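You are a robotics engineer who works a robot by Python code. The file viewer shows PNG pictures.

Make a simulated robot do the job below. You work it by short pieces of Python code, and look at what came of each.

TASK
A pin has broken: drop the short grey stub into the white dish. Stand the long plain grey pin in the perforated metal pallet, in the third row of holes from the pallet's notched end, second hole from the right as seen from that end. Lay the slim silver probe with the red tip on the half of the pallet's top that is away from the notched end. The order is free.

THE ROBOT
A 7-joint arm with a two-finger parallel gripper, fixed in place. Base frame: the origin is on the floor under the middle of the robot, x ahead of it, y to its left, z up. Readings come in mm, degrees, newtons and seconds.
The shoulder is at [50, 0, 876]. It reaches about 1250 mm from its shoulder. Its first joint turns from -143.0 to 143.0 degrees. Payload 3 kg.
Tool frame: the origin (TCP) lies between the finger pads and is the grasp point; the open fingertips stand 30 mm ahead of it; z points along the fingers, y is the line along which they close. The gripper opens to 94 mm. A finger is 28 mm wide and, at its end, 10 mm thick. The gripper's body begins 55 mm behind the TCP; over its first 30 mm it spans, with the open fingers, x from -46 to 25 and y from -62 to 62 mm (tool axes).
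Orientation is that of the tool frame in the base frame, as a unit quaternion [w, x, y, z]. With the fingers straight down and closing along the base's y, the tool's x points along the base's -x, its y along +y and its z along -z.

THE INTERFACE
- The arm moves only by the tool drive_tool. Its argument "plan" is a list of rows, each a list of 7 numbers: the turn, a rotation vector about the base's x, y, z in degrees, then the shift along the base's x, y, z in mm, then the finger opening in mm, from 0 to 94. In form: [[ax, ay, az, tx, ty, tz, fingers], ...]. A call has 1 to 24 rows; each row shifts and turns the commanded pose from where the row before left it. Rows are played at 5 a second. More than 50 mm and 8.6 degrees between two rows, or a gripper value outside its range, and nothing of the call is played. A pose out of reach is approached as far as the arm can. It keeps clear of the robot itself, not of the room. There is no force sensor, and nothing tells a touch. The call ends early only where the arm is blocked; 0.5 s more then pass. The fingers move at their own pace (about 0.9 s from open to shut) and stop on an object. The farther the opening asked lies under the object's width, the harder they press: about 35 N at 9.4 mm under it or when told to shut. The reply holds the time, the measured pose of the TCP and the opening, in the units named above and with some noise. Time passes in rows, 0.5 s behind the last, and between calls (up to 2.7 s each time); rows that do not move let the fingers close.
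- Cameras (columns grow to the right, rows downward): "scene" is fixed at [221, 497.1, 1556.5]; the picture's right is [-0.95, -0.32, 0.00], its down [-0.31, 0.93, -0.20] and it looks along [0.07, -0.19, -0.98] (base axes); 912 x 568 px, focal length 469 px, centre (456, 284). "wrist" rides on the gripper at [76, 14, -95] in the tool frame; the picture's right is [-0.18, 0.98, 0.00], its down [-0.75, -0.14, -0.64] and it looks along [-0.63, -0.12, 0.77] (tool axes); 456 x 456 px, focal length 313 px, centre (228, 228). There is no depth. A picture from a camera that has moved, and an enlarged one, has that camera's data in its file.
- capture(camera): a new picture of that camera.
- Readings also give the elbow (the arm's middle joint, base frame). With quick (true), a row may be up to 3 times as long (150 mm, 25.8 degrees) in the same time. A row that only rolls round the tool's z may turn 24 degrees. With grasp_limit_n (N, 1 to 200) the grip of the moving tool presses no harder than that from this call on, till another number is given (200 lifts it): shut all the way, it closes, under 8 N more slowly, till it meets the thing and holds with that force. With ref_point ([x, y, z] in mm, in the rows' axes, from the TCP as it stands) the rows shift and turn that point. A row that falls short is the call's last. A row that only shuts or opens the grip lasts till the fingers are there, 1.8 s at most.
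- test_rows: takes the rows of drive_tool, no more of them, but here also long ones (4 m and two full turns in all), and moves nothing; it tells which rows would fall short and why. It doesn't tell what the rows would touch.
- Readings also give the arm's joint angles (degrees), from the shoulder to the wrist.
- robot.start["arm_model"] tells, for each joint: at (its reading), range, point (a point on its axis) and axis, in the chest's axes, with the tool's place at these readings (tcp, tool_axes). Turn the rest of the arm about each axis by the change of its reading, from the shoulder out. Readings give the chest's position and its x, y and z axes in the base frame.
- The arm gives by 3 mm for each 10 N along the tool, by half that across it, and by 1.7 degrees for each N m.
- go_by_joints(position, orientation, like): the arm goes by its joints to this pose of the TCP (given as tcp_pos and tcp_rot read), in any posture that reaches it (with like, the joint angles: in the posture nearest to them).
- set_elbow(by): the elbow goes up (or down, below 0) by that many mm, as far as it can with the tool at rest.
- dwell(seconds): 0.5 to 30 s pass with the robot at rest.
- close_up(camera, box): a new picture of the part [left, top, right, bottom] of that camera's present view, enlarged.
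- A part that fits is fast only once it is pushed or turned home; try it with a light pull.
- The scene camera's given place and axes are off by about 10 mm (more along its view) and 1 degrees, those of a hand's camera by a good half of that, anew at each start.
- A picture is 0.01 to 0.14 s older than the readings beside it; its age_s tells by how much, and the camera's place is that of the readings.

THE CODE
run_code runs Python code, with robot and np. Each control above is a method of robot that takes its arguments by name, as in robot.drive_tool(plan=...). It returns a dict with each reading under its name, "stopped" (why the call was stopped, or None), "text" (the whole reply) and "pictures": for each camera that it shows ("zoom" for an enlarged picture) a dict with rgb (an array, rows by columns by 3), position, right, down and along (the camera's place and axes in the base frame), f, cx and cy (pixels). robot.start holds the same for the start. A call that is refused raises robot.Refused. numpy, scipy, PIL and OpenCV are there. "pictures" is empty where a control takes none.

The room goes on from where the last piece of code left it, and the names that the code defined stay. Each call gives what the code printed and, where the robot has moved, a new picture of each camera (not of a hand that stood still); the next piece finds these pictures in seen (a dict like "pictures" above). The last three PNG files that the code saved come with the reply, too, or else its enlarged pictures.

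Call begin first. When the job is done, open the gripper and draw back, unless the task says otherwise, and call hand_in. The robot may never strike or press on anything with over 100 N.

Request:
begin()

```text
The code runs in /workdir/runs/start0.
clock: 0.0
tcp_pos: [416.5, 341.8, 1190.0]
tcp_rot: [-0.001, 0.0, 1.0, 0.0]
grip_width: 94.2
joint angles: [-43.0, 3.4, 0.0, 20.9, -0.1, 28.8, 43.0]
elbow: [228.6, 165.5, 1509.9]
chest position: [-0.1, 0.8, 960.8]
chest axes: [[1.0, 0.0004, 0.0], [-0.0004, 1.0, -0.0001], [0.0, 0.0001, 1.0]]
at 0 s; pictures: scene, wrist
```

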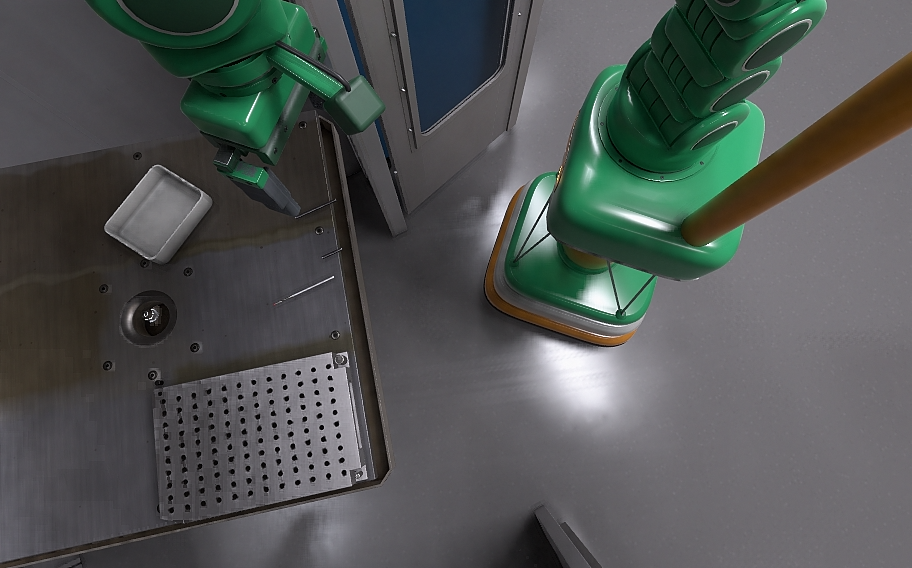

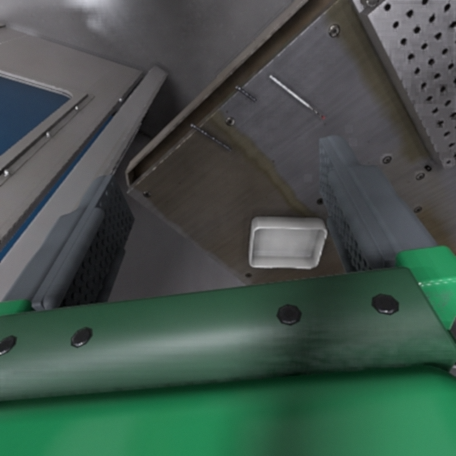

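```python
print(robot.start.keys())
for k,v in robot.start.items():
    if k!='pictures': print(k, v)
for c,p in robot.start['pictures'].items():
    print(c, {k:(v if k!='rgb' else v.shape) for k,v in p.items()})
r=robot.close_up(camera='scene', box=[250,180,370,320])
r=robot.close_up(camera='scene', box=[140,335,390,535])
r=robot.close_up(camera='wrist', box=[170,40,350,170])
```

```text
dict_keys(['stopped', 'text', 'clock', 'tcp_pos', 'tcp_rot', 'grip_width', 'joint angles', 'elbow', 'chest position', 'chest axes', 'pictures', 'arm_model'])
stopped None
text clock: 0.0
tcp_pos: [416.5, 341.8, 1190.0]
tcp_rot: [-0.001, 0.0, 1.0, 0.0]
grip_width: 94.2
joint angles: [-43.0, 3.4, 0.0, 20.9, -0.1, 28.8, 43.0]
elbow: [228.6, 165.5, 1509.9]
chest position: [-0.1, 0.8, 960.8]
chest axes: [[1.0, 0.0004, 0.0], [-0.0004, 1.0, -0.0001], [0.0, 0.0001, 1.0]]
clock 0.0
tcp_pos [416.5, 341.8, 1190.0]
tcp_rot [-0.001, 0.0, 1.0, 0.0]
grip_width 94.2
joint angles [-43.0, 3.4, 0.0, 20.9, -0.1, 28.8, 43.0]
elbow [228.6, 165.5, 1509.9]
chest position [-0.1, 0.8, 960.8]
chest axes [[1.0, 0.0004, 0.0], [-0.0004, 1.0, -0.0001], [0.0, 0.0001, 1.0]]
arm_model {'at': [-43.03, 3.4, 0.04, 20.88, -0.08, 28.75, 43.0], 'range': [[-141.0, 141.0], [-24.0, 37.0], [-36.0, 36.0], [-17.0, 37.0], [-164.0, 164.0], [-39.0, 39.0], [-172.0, 172.0]], 'point': [[50.0, -0.1, -84.8], [60.6, 9.9, 163.2], [81.8, 29.6, 324.2], [227.8, 165.4, 549.3], [287.5, 221.1, 544.0], [417.2, 342.1, 423.8], [417.2, 342.1, 363.8]], 'axis': [[0.0, 0.0001, -1.0], [-2.0471, 2.1931, 0.0], [1.4389, 1.3431, -0.3544], [-2.7287, 2.9248, 0.0057], [0.7296, 0.6808, -0.0651], [-2.0467, 2.1934, 0.0], [0.0001, 0.0001, -1.0]], 'slides': [False, False, False, False, False, False, False], 'tcp': [417.2, 342.1, 228.8], 'tool_axes': [[-1.0, -0.0004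, -0.0001], [-0.0004, 1.0, 0.0001], [0.0001, 0.0001, -1.0]]}
scene {'position': array([ 221. ,  497.1, 1556.5]), 'right': array([-0.947 , -0.3213,  0.    ]), 'down': array([-0.3146,  0.927 , -0.2041]), 'along': array([ 0.0656, -0.1933, -0.9789]), 'f': 469.2, 'cx': 456.0, 'cy': 284.0, 'age_s': 0.122, 'rgb': (568, 912, 3)}
wrist {'position': array([ 340.2,  357.5, 1284.1]), 'right': array([ 0.183 ,  0.9831, -0.0013]), 'down': array([ 0.7547, -0.1396,  0.641 ]), 'along': array([ 0.63  , -0.1182, -0.7675]), 'f': 312.9, 'cx': 228.0, 'cy': 228.0, 'age_s': 0.129, 'rgb': (456, 456, 3)}
at 0 s; pictures: 002_zoom.png, 003_zoom.png, 004_zoom.png
```

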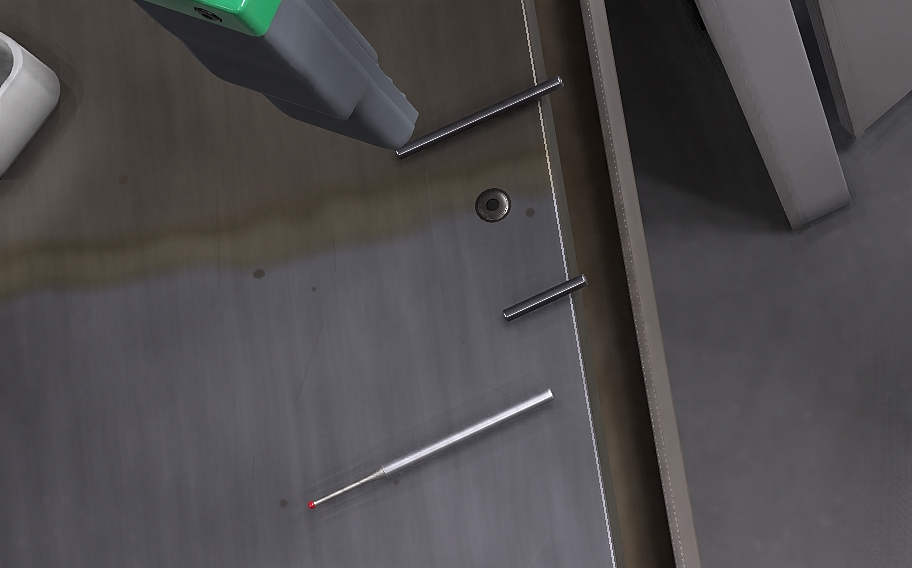

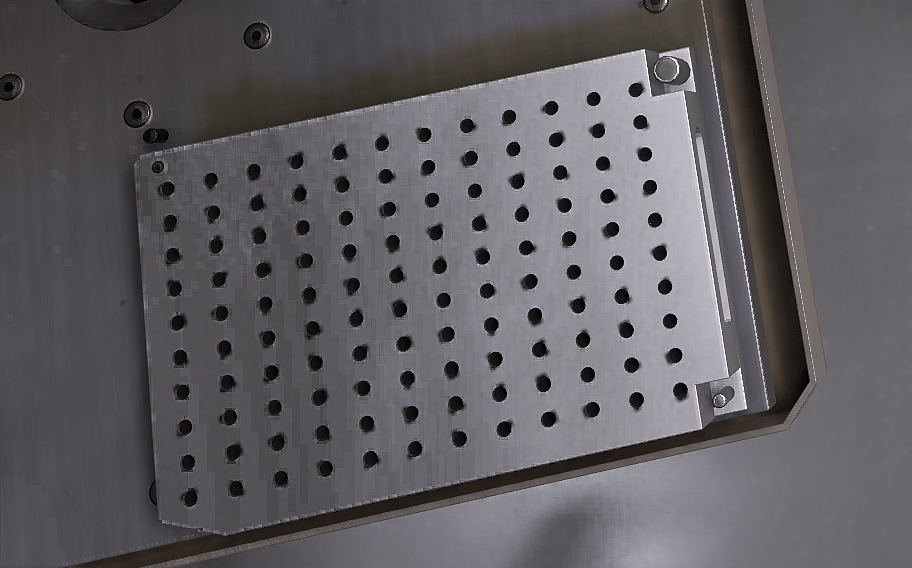

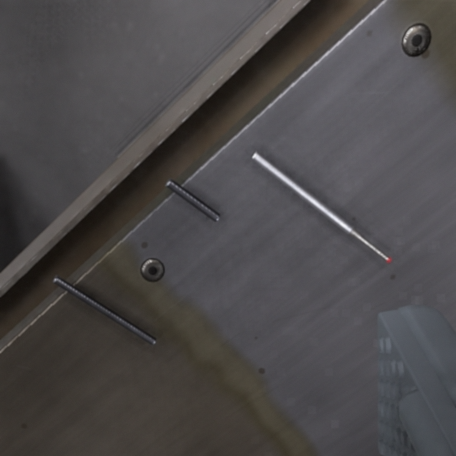

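```python
from scipy.spatial.transform import Rotation as Rot
from PIL import Image, ImageDraw
np.set_printoptions(precision=2, suppress=True, linewidth=150)
def ray(p,u,v):
    d=np.array(p['along'])+np.array(p['right'])*(u-p['cx'])/p['f']+np.array(p['down'])*(v-p['cy'])/p['f']
    return np.array(p['position'],float), d/np.linalg.norm(d)
def tri(*obs):
    A=np.zeros((3,3));b=np.zeros(3);rs=[]
    for p,u,v in obs:
        o,d=ray(p,u,v);M=np.eye(3)-np.outer(d,d);A+=M;b+=M@o;rs.append((o,M))
    X=np.linalg.solve(A,b)
    return X,[round(float(np.linalg.norm(M@(X-o))),2) for o,M in rs]
def onz(p,u,v,z):
    o,d=ray(p,u,v);return o+d*(z-o[2])/d[2]
def proj(p,X):
    d=np.array(X,float)-p['position'];z=d@p['along']
    return np.array([p['cx']+p['f']*(d@p['right'])/z,p['cy']+p['f']*(d@p['down'])/z])
def cu(cam,box):
    return robot.close_up(camera=cam, box=[int(b) for b in box])['pictures']['zoom']
s1=cu('scene',[250,180,370,320]); s2=cu('scene',[140,335,390,535]); w1=cu('wrist',[170,40,350,170])
S0=robot.start['pictures']['scene'];W0=robot.start['pictures']['wrist']
for n,a,b in [('pinA',(561,81),(56,281)),('pinB',(398,155),(155,342)),('stubA',(585,279),(168,183)),('stubB',(505,317),(219,219)),('probeA',(552,394),(254,155)),('tip',(311,505),(389,260)),('screw',(492,204),(152,269))]:
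    print(n,tri((s1,*a),(w1,*b)))
print(tri((S0,335,334),(W0,334,31)))
print(tri((S0,160,215),(W0,287,243)))
for p in (s1,s2,w1): print({k:(v if k!='rgb' else v.shape) for k,v in p.items()})
```

```text
pinA (array([550.92, 248.31, 709.97]), [2.44, 2.44])
pinB (array([590.08, 316.16, 754.56]), [3.19, 3.19])
stubA (array([489.19, 342.57, 749.66]), [0.48, 0.48])
stubB (array([513.39, 371.44, 759.16]), [1.27, 1.27])
probeA (array([479.06, 397.15, 763.52]), [0.38, 0.38])
tip (array([551.73, 474.77, 779.63]), [1.34, 1.34])
screw (array([544.04, 322.21, 743.21]), [0.93, 0.93])
(array([434.16, 487.79, 781.23]), [0.91, 0.91])
(array([769.86, 397.05, 827.54]), [3.91, 3.91])
{'position': array([ 221. ,  497.1, 1556.5]), 'right': array([-0.95, -0.32,  0.  ]), 'down': array([-0.31,  0.93, -0.2 ]), 'along': array([ 0.07, -0.19, -0.98]), 'f': 1903.5, 'cx': 1048.3, 'cy': 421.9, 'age_s': 0.122, 'rgb': (568, 912, 3)}
{'position': array([ 221. ,  497.1, 1556.5]), 'right': array([-0.95, -0.32,  0.  ]), 'down': array([-0.31,  0.93, -0.2 ]), 'along': array([ 0.07, -0.19, -0.98]), 'f': 1332.4, 'cx': 998.4, 'cy': -144.8, 'age_s': 0.122, 'rgb': (568, 912, 3)}
{'position': array([ 340.2,  357.5, 1284.1]), 'right': array([ 0.18,  0.98, -0.  ]), 'down': array([ 0.75, -0.14,  0.64]), 'along': array([ 0.63, -0.12, -0.77]), 'f': 792.6, 'cx': 146.9, 'cy': 539.6, 'age_s': 0.129, 'rgb': (456, 456, 3)}
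at 0 s; pictures: 005_zoom.png, 006_zoom.png, 007_zoom.png
```

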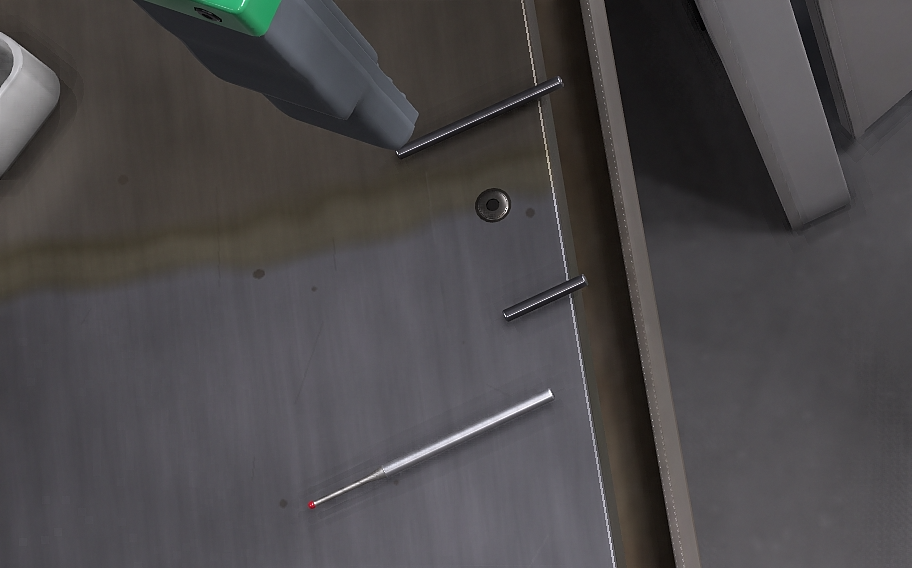

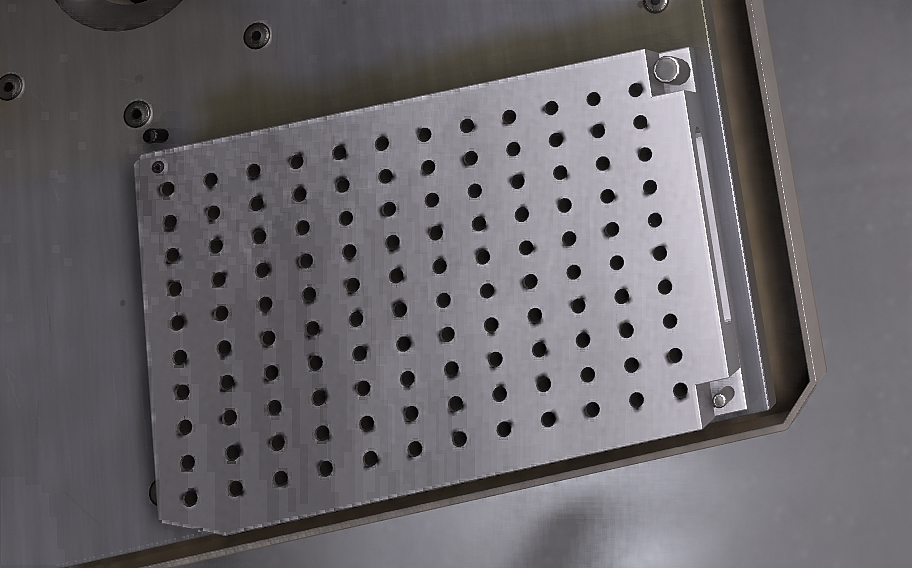

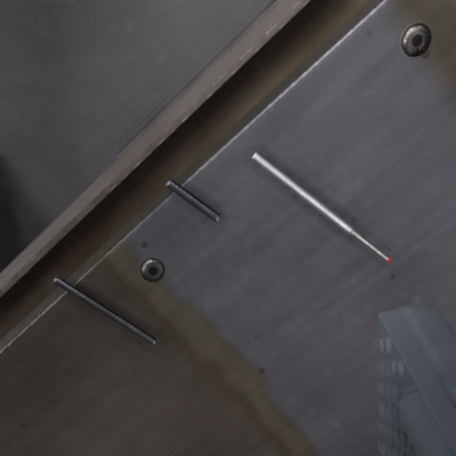

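```python
def q2R(q): return Rot.from_quat([q[1],q[2],q[3],q[0]])
def R2q(R):
    q=R.as_quat(); return [float(q[3]),float(q[0]),float(q[1]),float(q[2])]
Rdown=Rot.from_matrix(np.diag([-1.,1,-1]))
def ori(yaw,tilt=0,roll=0):
    # yaw about base z; tilt>0: fingers point forward (towards heading yaw, away from camera side)
    return Rot.from_euler('z',yaw,degrees=True)*Rot.from_euler('x',roll,degrees=True)*Rot.from_euler('y',-tilt,degrees=True)*Rdown
st={'p':np.array([416.5,341.8,1190.0]),'R':Rdown,'g':94.0,'last':robot.start}
def rows_to(p,R,g=None,step=40,astep=7,p0=None,R0=None):
    p0=st['p'] if p0 is None else p0; R0=st['R'] if R0 is None else R0
    g=st['g'] if g is None else g
    dp=np.array(p,float)-p0; rv=np.degrees((R*R0.inv()).as_rotvec())
    n=int(max(1,np.ceil(np.linalg.norm(dp)/step),np.ceil(np.linalg.norm(rv)/astep)))
    return [[*map(float,rv/n),*map(float,dp/n),float(g)] for _ in range(n)]
def report(r):
    Rm=q2R(r['tcp_rot'])
    print('t',r['clock'],'pos',r['tcp_pos'],'err',np.array(r['tcp_pos'])-st['p'],'rerr',np.degrees((Rm*st['R'].inv()).as_rotvec()),'w',r['grip_width'],'J',r['joint angles'],'stopped',r['stopped'])
def move(p=None,R=None,g=None,step=40,astep=7,quiet=False,**kw):
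    p=st['p'].copy() if p is None else np.array(p,float); R=st['R'] if R is None else R
    rows=rows_to(p,R,g,step,astep)
    for i in range(0,len(rows),24):
        r=robot.drive_tool(plan=rows[i:i+24],**kw)
        st['last']=r
        if r['stopped']:
            print('STOPPED',r['text']); st['p']=np.array(r['tcp_pos']);st['R']=q2R(r['tcp_rot']); raise RuntimeError('stopped')
    st['p']=p;st['R']=R
    if g is not None: st['g']=g
    if not quiet: report(r)
    return r
def test(p,R):
    rows=rows_to(p,R,None,1e5,1e5)
    return robot.test_rows(plan=rows)['text']
views={}
def snap(name,cam='wrist',box=None):
    r=robot.capture(camera=cam) if box is None else robot.close_up(camera=cam,box=[int(b) for b in box])
    p=dict(r['pictures'][cam if box is None else 'zoom'])
    for k in ('tcp_pos','tcp_rot'): p[k]=np.array(r.get(k,st['last'][k]))
    p['cam']=cam
    views[name]=p; return p
def save(name,fn=None,scale=1):
    im=Image.fromarray(views[name]['rgb'])
    if scale!=1: im=im.resize((im.width*scale,im.height*scale),Image.BICUBIC)
    im.save(fn or name+'.png')
print(test([450,400,1050],ori(45)))
print(test([450,400,1050],ori(45,-35)))
r=move([450,400,1080],ori(45))
print(r.keys())
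print(robot.capture(camera='wrist').keys())
```

```text
every row is in reach
every row is in reach
t 2.0 pos [450.5, 402.8, 1079.6] err [ 0.5  2.8 -0.4] rerr [-0.11 -0.04  0.18] w 94.2 J [-51.0, 7.0, 5.4, 21.6, -10.6, 24.2, 5.3] stopped None
dict_keys(['stopped', 'text', 'clock', 'tcp_pos', 'tcp_rot', 'grip_width', 'joint angles', 'elbow', "joints allow a turn about the tool's z of", 'chest position', 'chest axes', 'pictures'])
dict_keys(['stopped', 'text', 'taken', 'pictures'])
at 2 s; pictures: scene, wrist
```

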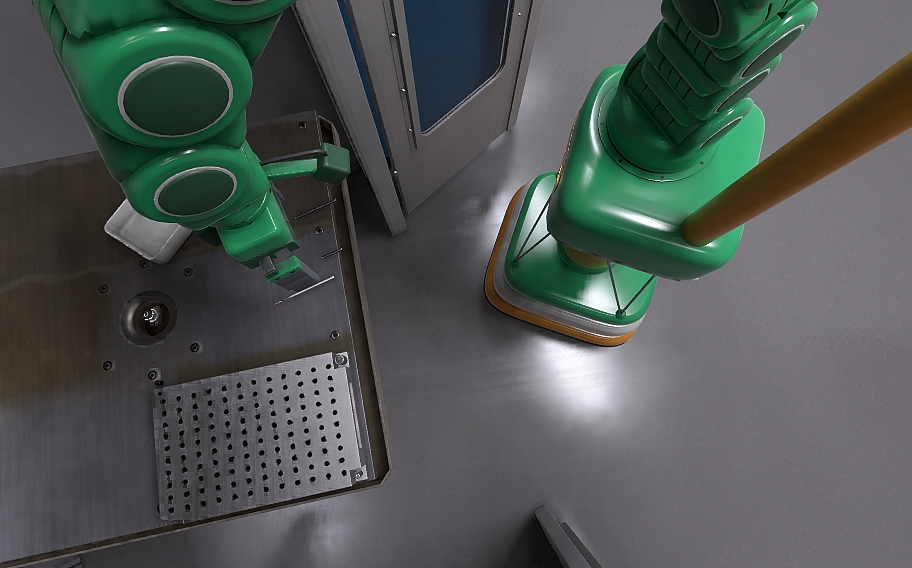

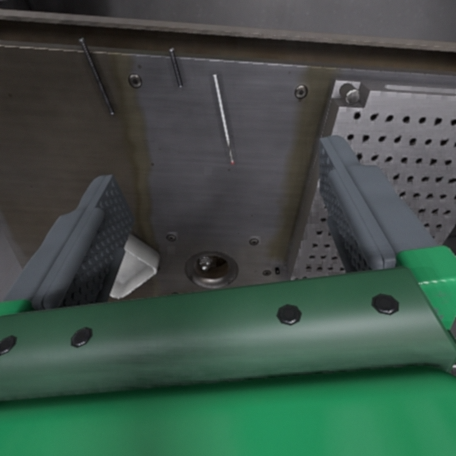

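```python
def settle(t=0.6):
    r=robot.dwell(seconds=t); st['last']=r; report(r); return r
settle()
print(st['last']['text'])
snap('a0'); snap('a0z',box=[60,10,380,180]); 
print({k:v for k,v in views['a0z'].items() if k!='rgb'}, views['a0z']['rgb'].shape)
print(robot.capture(camera='wrist')['text'])
move([420,370,1020],ori(45,-20)); settle()
snap('a1'); 
save('a1',scale=2)
```

```text
t 2.6 pos [450.5, 402.8, 1079.8] err [ 0.5  2.8 -0.2] rerr [-0.06 -0.15  0.03] w 94.2 J [-50.9, 7.0, 5.3, 21.6, -10.6, 24.2, 5.3] stopped None
clock: 2.6
tcp_pos: [450.5, 402.8, 1079.8]
tcp_rot: [0.001, -0.383, 0.924, -0.001]
grip_width: 94.2
joint angles: [-50.9, 7.0, 5.3, 21.6, -10.6, 24.2, 5.3]
elbow: [298.2, 218.1, 1446.9]
chest position: [-0.1, 0.8, 960.8]
chest axes: [[1.0, 0.0004, -0.0001], [-0.0004, 1.0, -0.0001], [0.0001, 0.0001, 1.0]]
{'position': array([ 386.9,  359.4, 1172.7]), 'right': array([-0.56,  0.83, -0.  ]), 'down': array([0.63, 0.43, 0.64]), 'along': array([ 0.53,  0.36, -0.77]), 'f': 445.8, 'cx': 239.4, 'cy': 324.9, 'age_s': 0.105, 'tcp_pos': array([ 450.5,  402.8, 1079.8]), 'tcp_rot': array([ 0.  , -0.38,  0.92, -0.  ]), 'cam': 'wrist'} (456, 456, 3)
taken
t 3.6 pos [420.1, 372.3, 1019.6] err [ 0.1  2.3 -0.4] rerr [ 0.26 -0.19 -0.  ] w 94.2 J [-51.5, 9.9, 5.9, 20.5, -9.4, 29.2, 4.4] stopped None
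t 4.2 pos [420.3, 372.6, 1019.5] err [ 0.3  2.6 -0.5] rerr [ 0.26 -0.19 -0.  ] w 94.2 J [-51.5, 9.9, 5.9, 20.5, -9.4, 29.2, 4.4] stopped None
at 4 s; pictures: scene, wrist, a1.png
```

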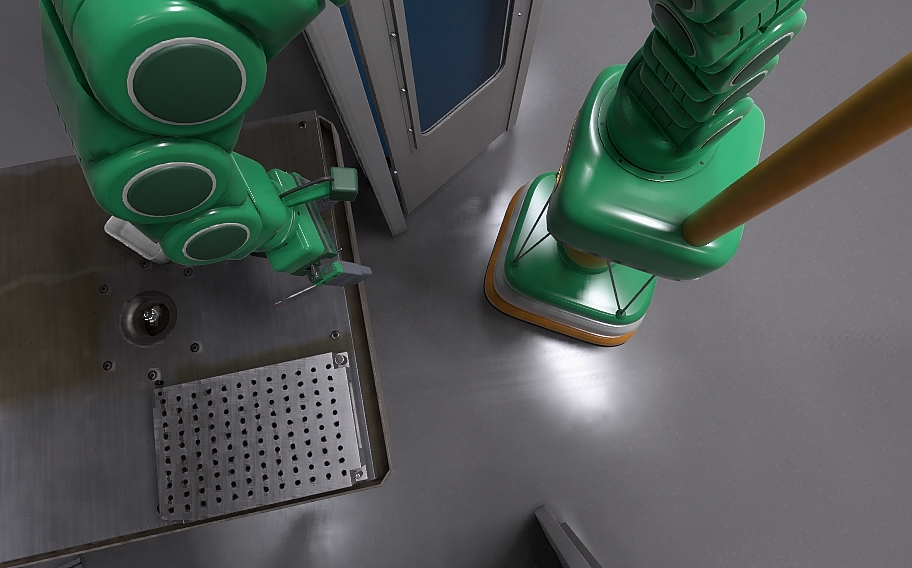

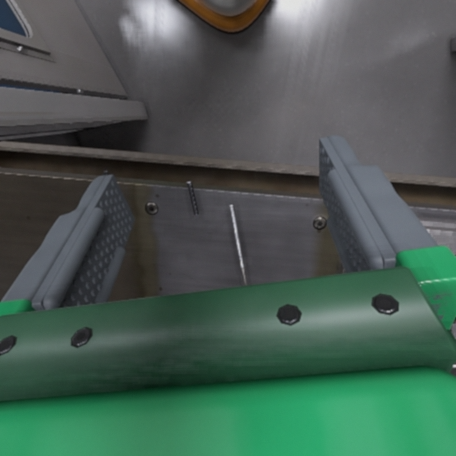

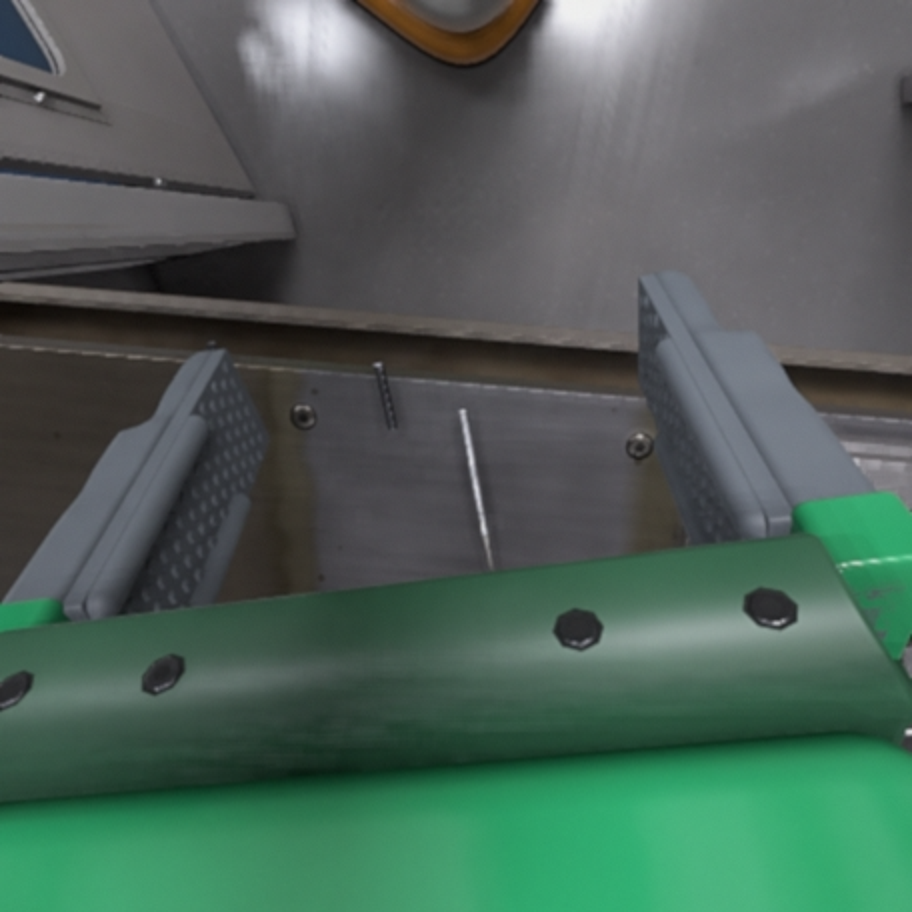

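```python
import time, cv2
def mosaic(name,k=3,rows=2):
    n=456//k; out=np.zeros((456*rows,456*k,3),np.uint8)
    for j in range(rows):
        for i in range(k):
            p=robot.close_up(camera='wrist',box=[i*n,j*n,(i+1)*n,(j+1)*n])['pictures']['zoom']
            out[j*456:(j+1)*456,i*456:(i+1)*456]=p['rgb']
            if i==0 and j==0: q=dict(p)
    q['rgb']=out; q['cam']='wrist'
    for kk in ('tcp_pos','tcp_rot'): q[kk]=np.array(st['last'][kk])
    q['cmd_p']=st['p'].copy(); q['cmd_R']=st['R']
    views[name]=q; return q
t=time.time(); q=mosaic('m1'); print(time.time()-t, q['f'],q['cx'],q['cy'])
for n in ('a0','a0z','a1','m1'):
    v=views[n]; Rm=q2R(v['tcp_rot'])
    print(n, v['position'], Rm.inv().apply(v['position']-v['tcp_pos']), np.round(Rm.inv().apply(v['along']),4).tolist(), np.round(Rm.inv().apply(v['right']),4).tolist())
for i in range(4):
    r=settle(0.5); p=robot.capture(camera='wrist')['pictures']['wrist']; print(p['position'],p['along'].tolist())
save('m1')
```

```text
2.330402135848999 938.6 684.0 684.0
a0 [ 386.9  359.4 1172.7] [ 75.55  14.08 -93.02] [-0.6296, -0.1192, 0.7678] [-0.1852, 0.9827, 0.0007]
a0z [ 386.9  359.4 1172.7] [ 75.55  14.08 -93.02] [-0.6296, -0.1192, 0.7678] [-0.1852, 0.9827, 0.0007]
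a1 [ 382.9  355.6 1135.5] [ 75.28  14.52 -96.26] [-0.631, -0.1172, 0.7669] [-0.184, 0.9829, -0.0013]
m1 [ 382.9  355.6 1135.5] [ 75.28  14.52 -96.26] [-0.631, -0.1172, 0.7669] [-0.184, 0.9829, -0.0013]
t 4.7 pos [420.3, 372.6, 1019.5] err [ 0.3  2.6 -0.5] rerr [ 0.32 -0.05 -0.03] w 94.2 J [-51.5, 9.9, 5.9, 20.5, -9.4, 29.2, 4.4] stopped None
[ 382.8  355.5 1135.4] [0.3198, 0.1552, -0.9347]
t 5.2 pos [420.3, 372.6, 1019.5] err [ 0.3  2.6 -0.5] rerr [ 0.32 -0.05 -0.03] w 94.2 J [-51.5, 9.9, 5.9, 20.5, -9.4, 29.2, 4.4] stopped None
[ 382.8  355.5 1135.4] [0.3198, 0.1552, -0.9347]
t 5.7 pos [420.3, 372.6, 1019.5] err [ 0.3  2.6 -0.5] rerr [ 0.32 -0.05 -0.03] w 94.2 J [-51.5, 9.9, 5.9, 20.5, -9.4, 29.2, 4.4] stopped None
[ 382.8  355.5 1135.4] [0.3197, 0.1552, -0.9347]
t 6.2 pos [420.3, 372.6, 1019.4] err [ 0.3  2.6 -0.6] rerr [ 0.36 -0.15 -0.02] w 94.2 J [-51.5, 9.9, 5.9, 20.5, -9.4, 29.2, 4.4] stopped None
[ 382.9  355.6 1135.4] [0.3199, 0.1553, -0.9346]
at 6 s; pictures: scene, wrist, m1.png
```

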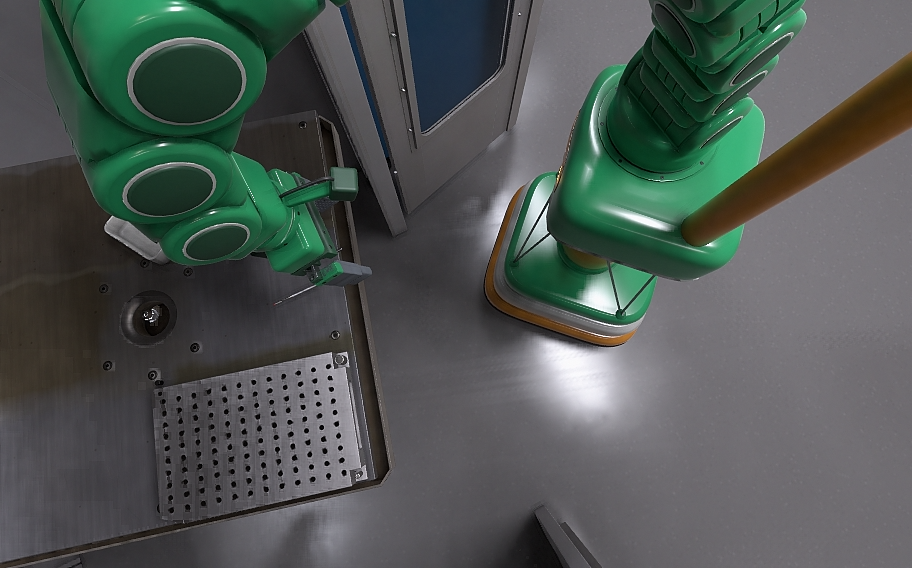

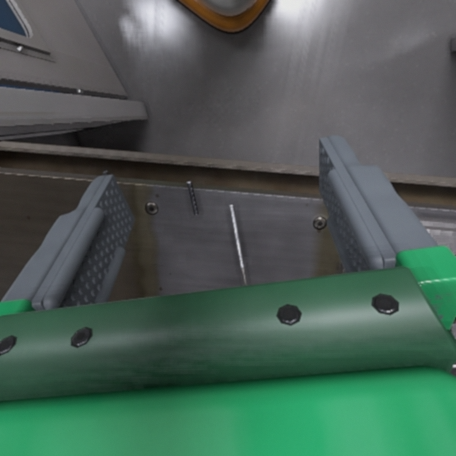

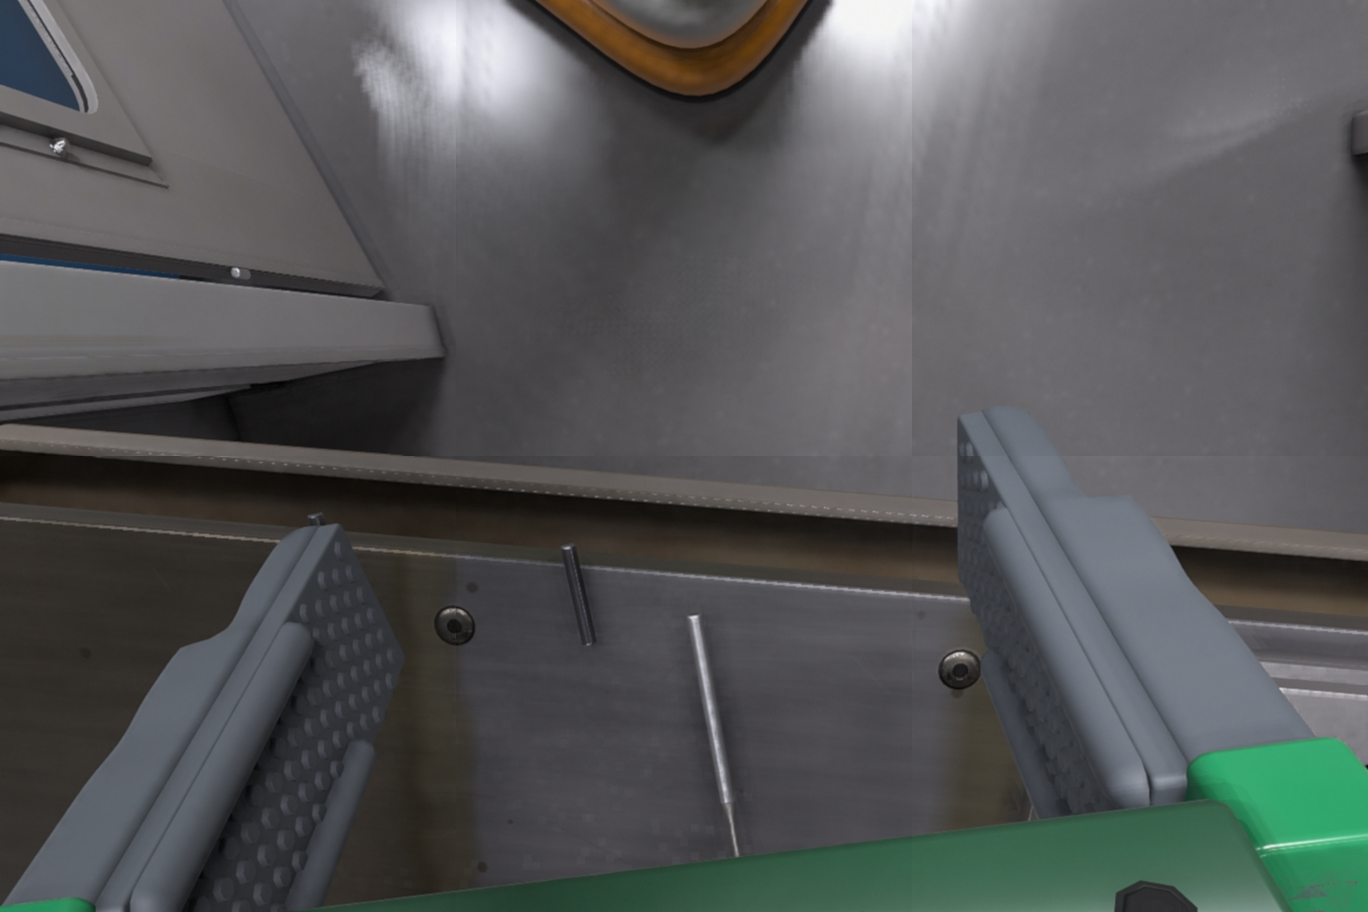

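```python
a0=views['a0'];m1=views['m1']
print(tri((a0,135.5,80.5),(m1,454,625),(W0,230,121)))
print(tri((a0,301.5,92),(m1,959,669),(W0,334,31)))
move([520,480,1050],ori(45,0)); settle(); mosaic('m2'); save('m2')
move([470,560,1020],ori(45,-20)); settle(); mosaic('m3'); save('m3')
```

```text
(array([502.37, 331.94, 860.86]), [2.09, 0.81, 2.83])
(array([424.47, 472.99, 843.4 ]), [1.94, 1.16, 3.01])
t 7.5 pos [519.9, 480.3, 1050.0] err [-0.1  0.3  0. ] rerr [-0.33  0.49 -0.08] w 94.2 J [-52.2, 12.3, 5.1, 15.7, -8.2, 26.7, 2.7] stopped None
t 8.1 pos [519.9, 480.5, 1050.4] err [-0.1  0.5  0.4] rerr [-0.19  0.17 -0.18] w 94.2 J [-52.2, 12.3, 5.0, 15.8, -8.2, 26.6, 2.8] stopped None
t 9.1 pos [468.3, 563.9, 1021.5] err [-1.7  3.9  1.5] rerr [ 0.17  0.26 -0.15] w 94.2 J [-57.6, 19.7, 3.6, 5.9, -1.2, 38.9, 6.8] stopped None
t 9.7 pos [467.8, 562.8, 1019.3] err [-2.2  2.8 -0.7] rerr [ 0.21 -0.11 -0.16] w 94.2 J [-57.6, 19.6, 3.5, 6.1, -1.3, 38.8, 6.9] stopped None
at 10 s; pictures: scene, wrist, m2.png, m3.png
```

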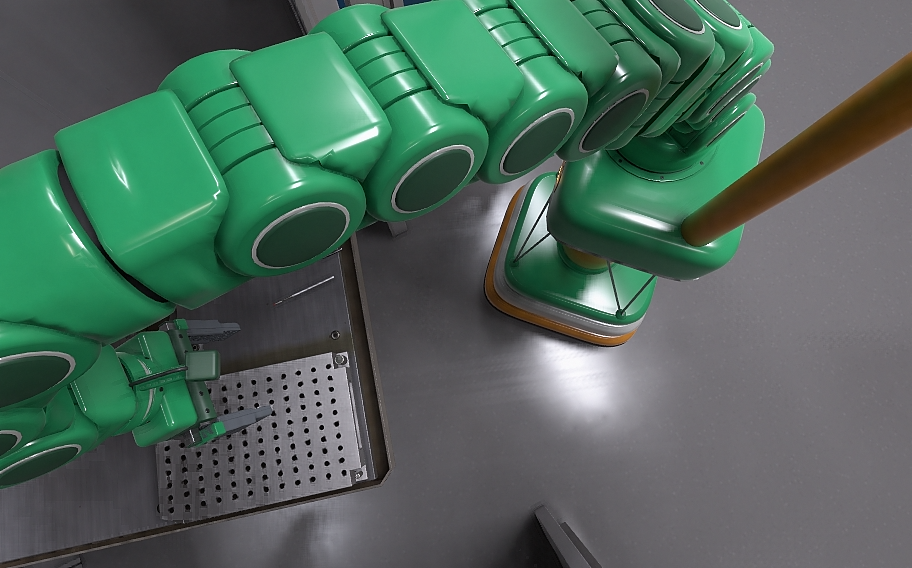

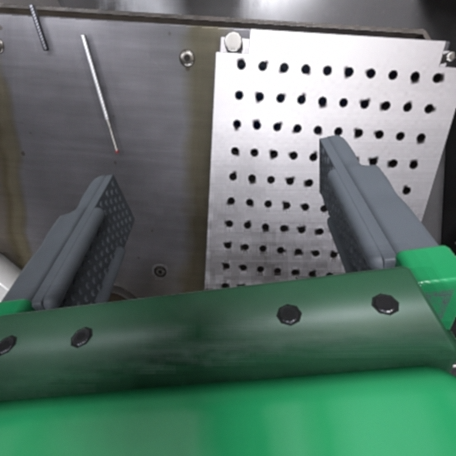

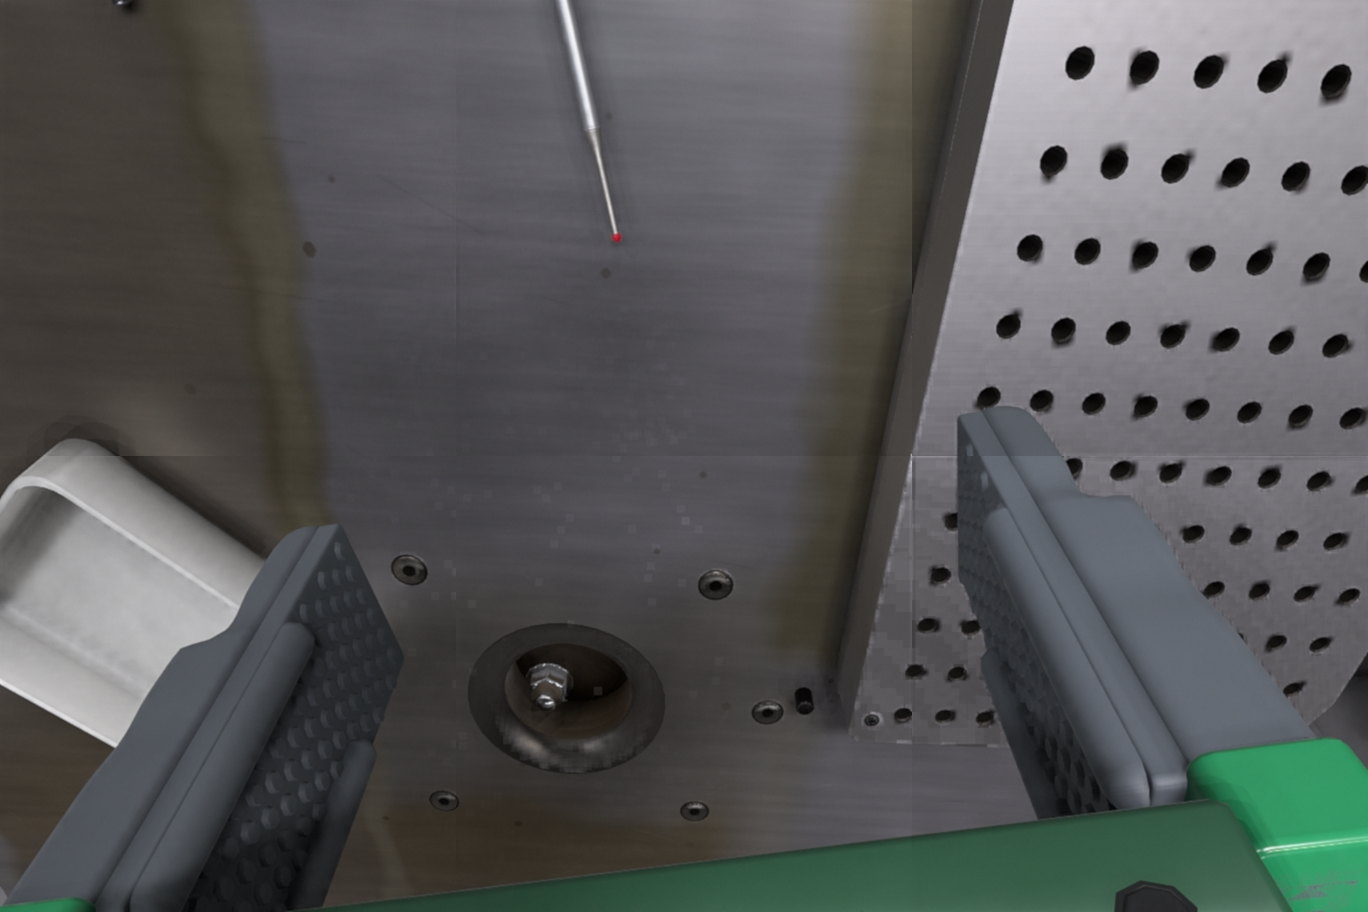

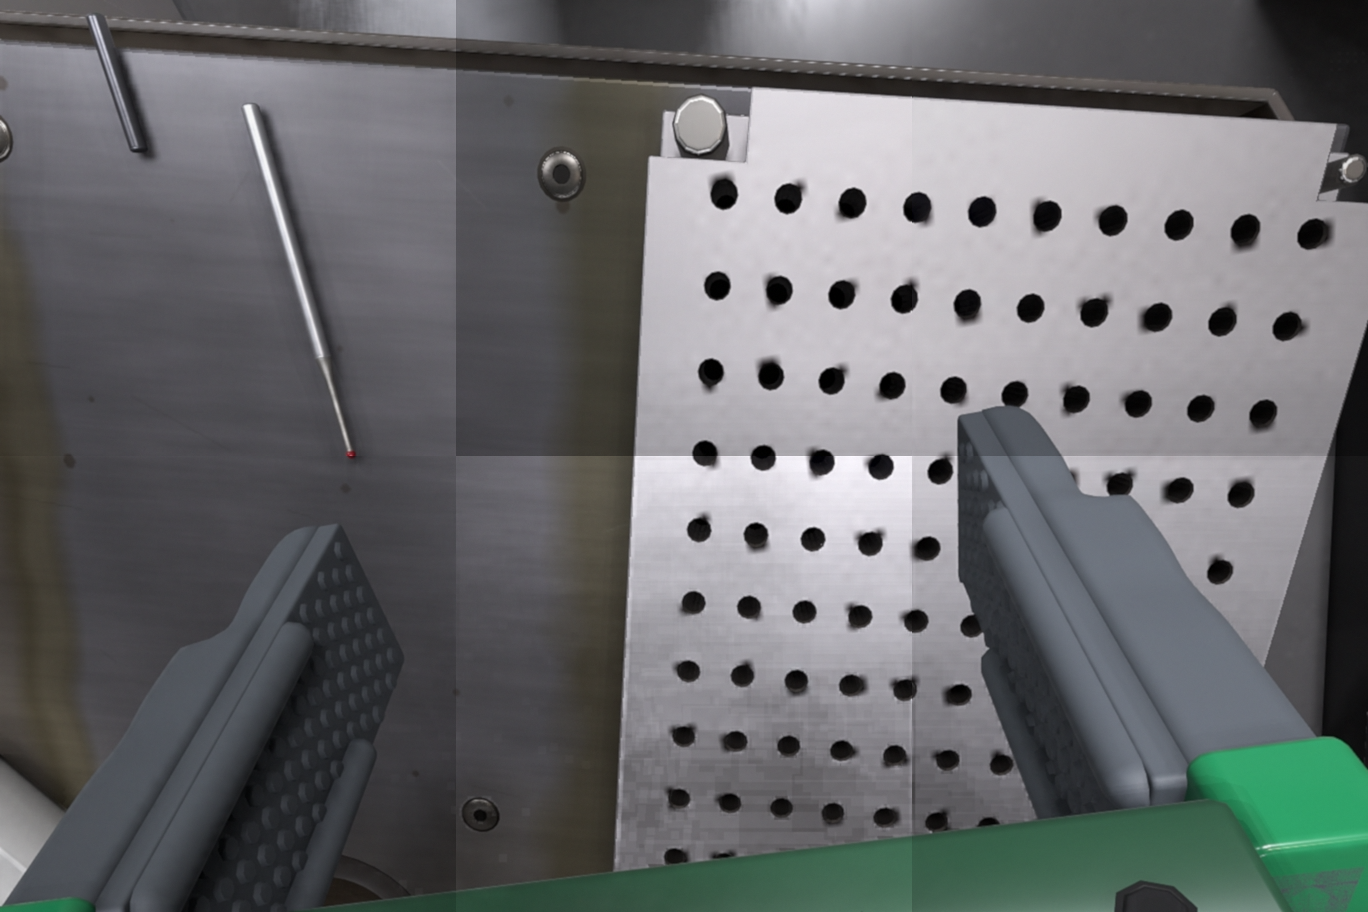

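```python
m3=views['m3'];m2=views['m2']
print(tri((m3,710,371),(m2,1030,247)),tri((m3,717,285),(m2,1053,160)),tri((m3,351,454),(m2,616,237)))
for nm,p,R in [('m4',[480,640,1030],ori(90,0)),('m5',[480,590,1020],ori(0,-10)),('m6',[540,720,1030],ori(30,0))]:
    print(test(p,R))
    move(p,R); settle(1.0); mosaic(nm); save(nm)
```

```text
(array([451.76, 543.34, 898.92]), [9.66, 9.66]) (array([435.44, 533.63, 899.05]), [9.7, 9.7]) (array([531.53, 463.54, 837.82]), [0.64, 0.64])
every row is in reach
t 11.9 pos [481.1, 640.8, 1031.0] err [1.1 0.8 1. ] rerr [-0.08 -0.08  0.08] w 94.2 J [-53.9, 18.4, -1.4, 7.8, 1.7, 31.2, -33.8] stopped None
t 12.9 pos [481.3, 640.9, 1031.4] err [1.3 0.9 1.4] rerr [-0.08 -0.08  0.  ] w 94.2 J [-53.9, 18.4, -1.4, 7.8, 1.7, 31.2, -33.7] stopped None
every row is in reach
t 16.1 pos [480.7, 591.8, 1019.0] err [ 0.7  1.8 -1. ] rerr [ 0.24 -0.02  0.09] w 94.2 J [-56.8, 17.4, 4.2, 9.7, 2.6, 31.6, 50.5] stopped None
t 17.1 pos [481.1, 591.8, 1018.8] err [ 1.1  1.8 -1.2] rerr [ 0.25 -0.02  0.21] w 94.2 J [-56.8, 17.4, 4.2, 9.7, 2.6, 31.6, 50.4] stopped None
would fall short: row 1 (row 1: joint 6 at its end (1 is at the shoulder); short by 54.0 mm and 12.0 degrees; no clear posture reaches the last pose from here; it does with the tool turned by [14.0, -4.0, 0.0] degrees about the base axes)
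t 19.0 pos [518.0, 674.2, 1025.0] err [-22.  -45.8  -5. ] rerr [ -0.94   3.07 -10.07] w 94.2 J [-52.1, 25.0, -1.3, -2.7, 3.2, 39.4, 36.4] stopped None
t 20.0 pos [518.0, 674.3, 1025.0] err [-22.  -45.7  -5. ] rerr [ -0.94   3.07 -10.07] w 94.2 J [-52.1, 25.0, -1.3, -2.8, 3.2, 39.4, 36.4] stopped None
at 20 s; pictures: scene, wrist, m4.png, m5.png, m6.png
```

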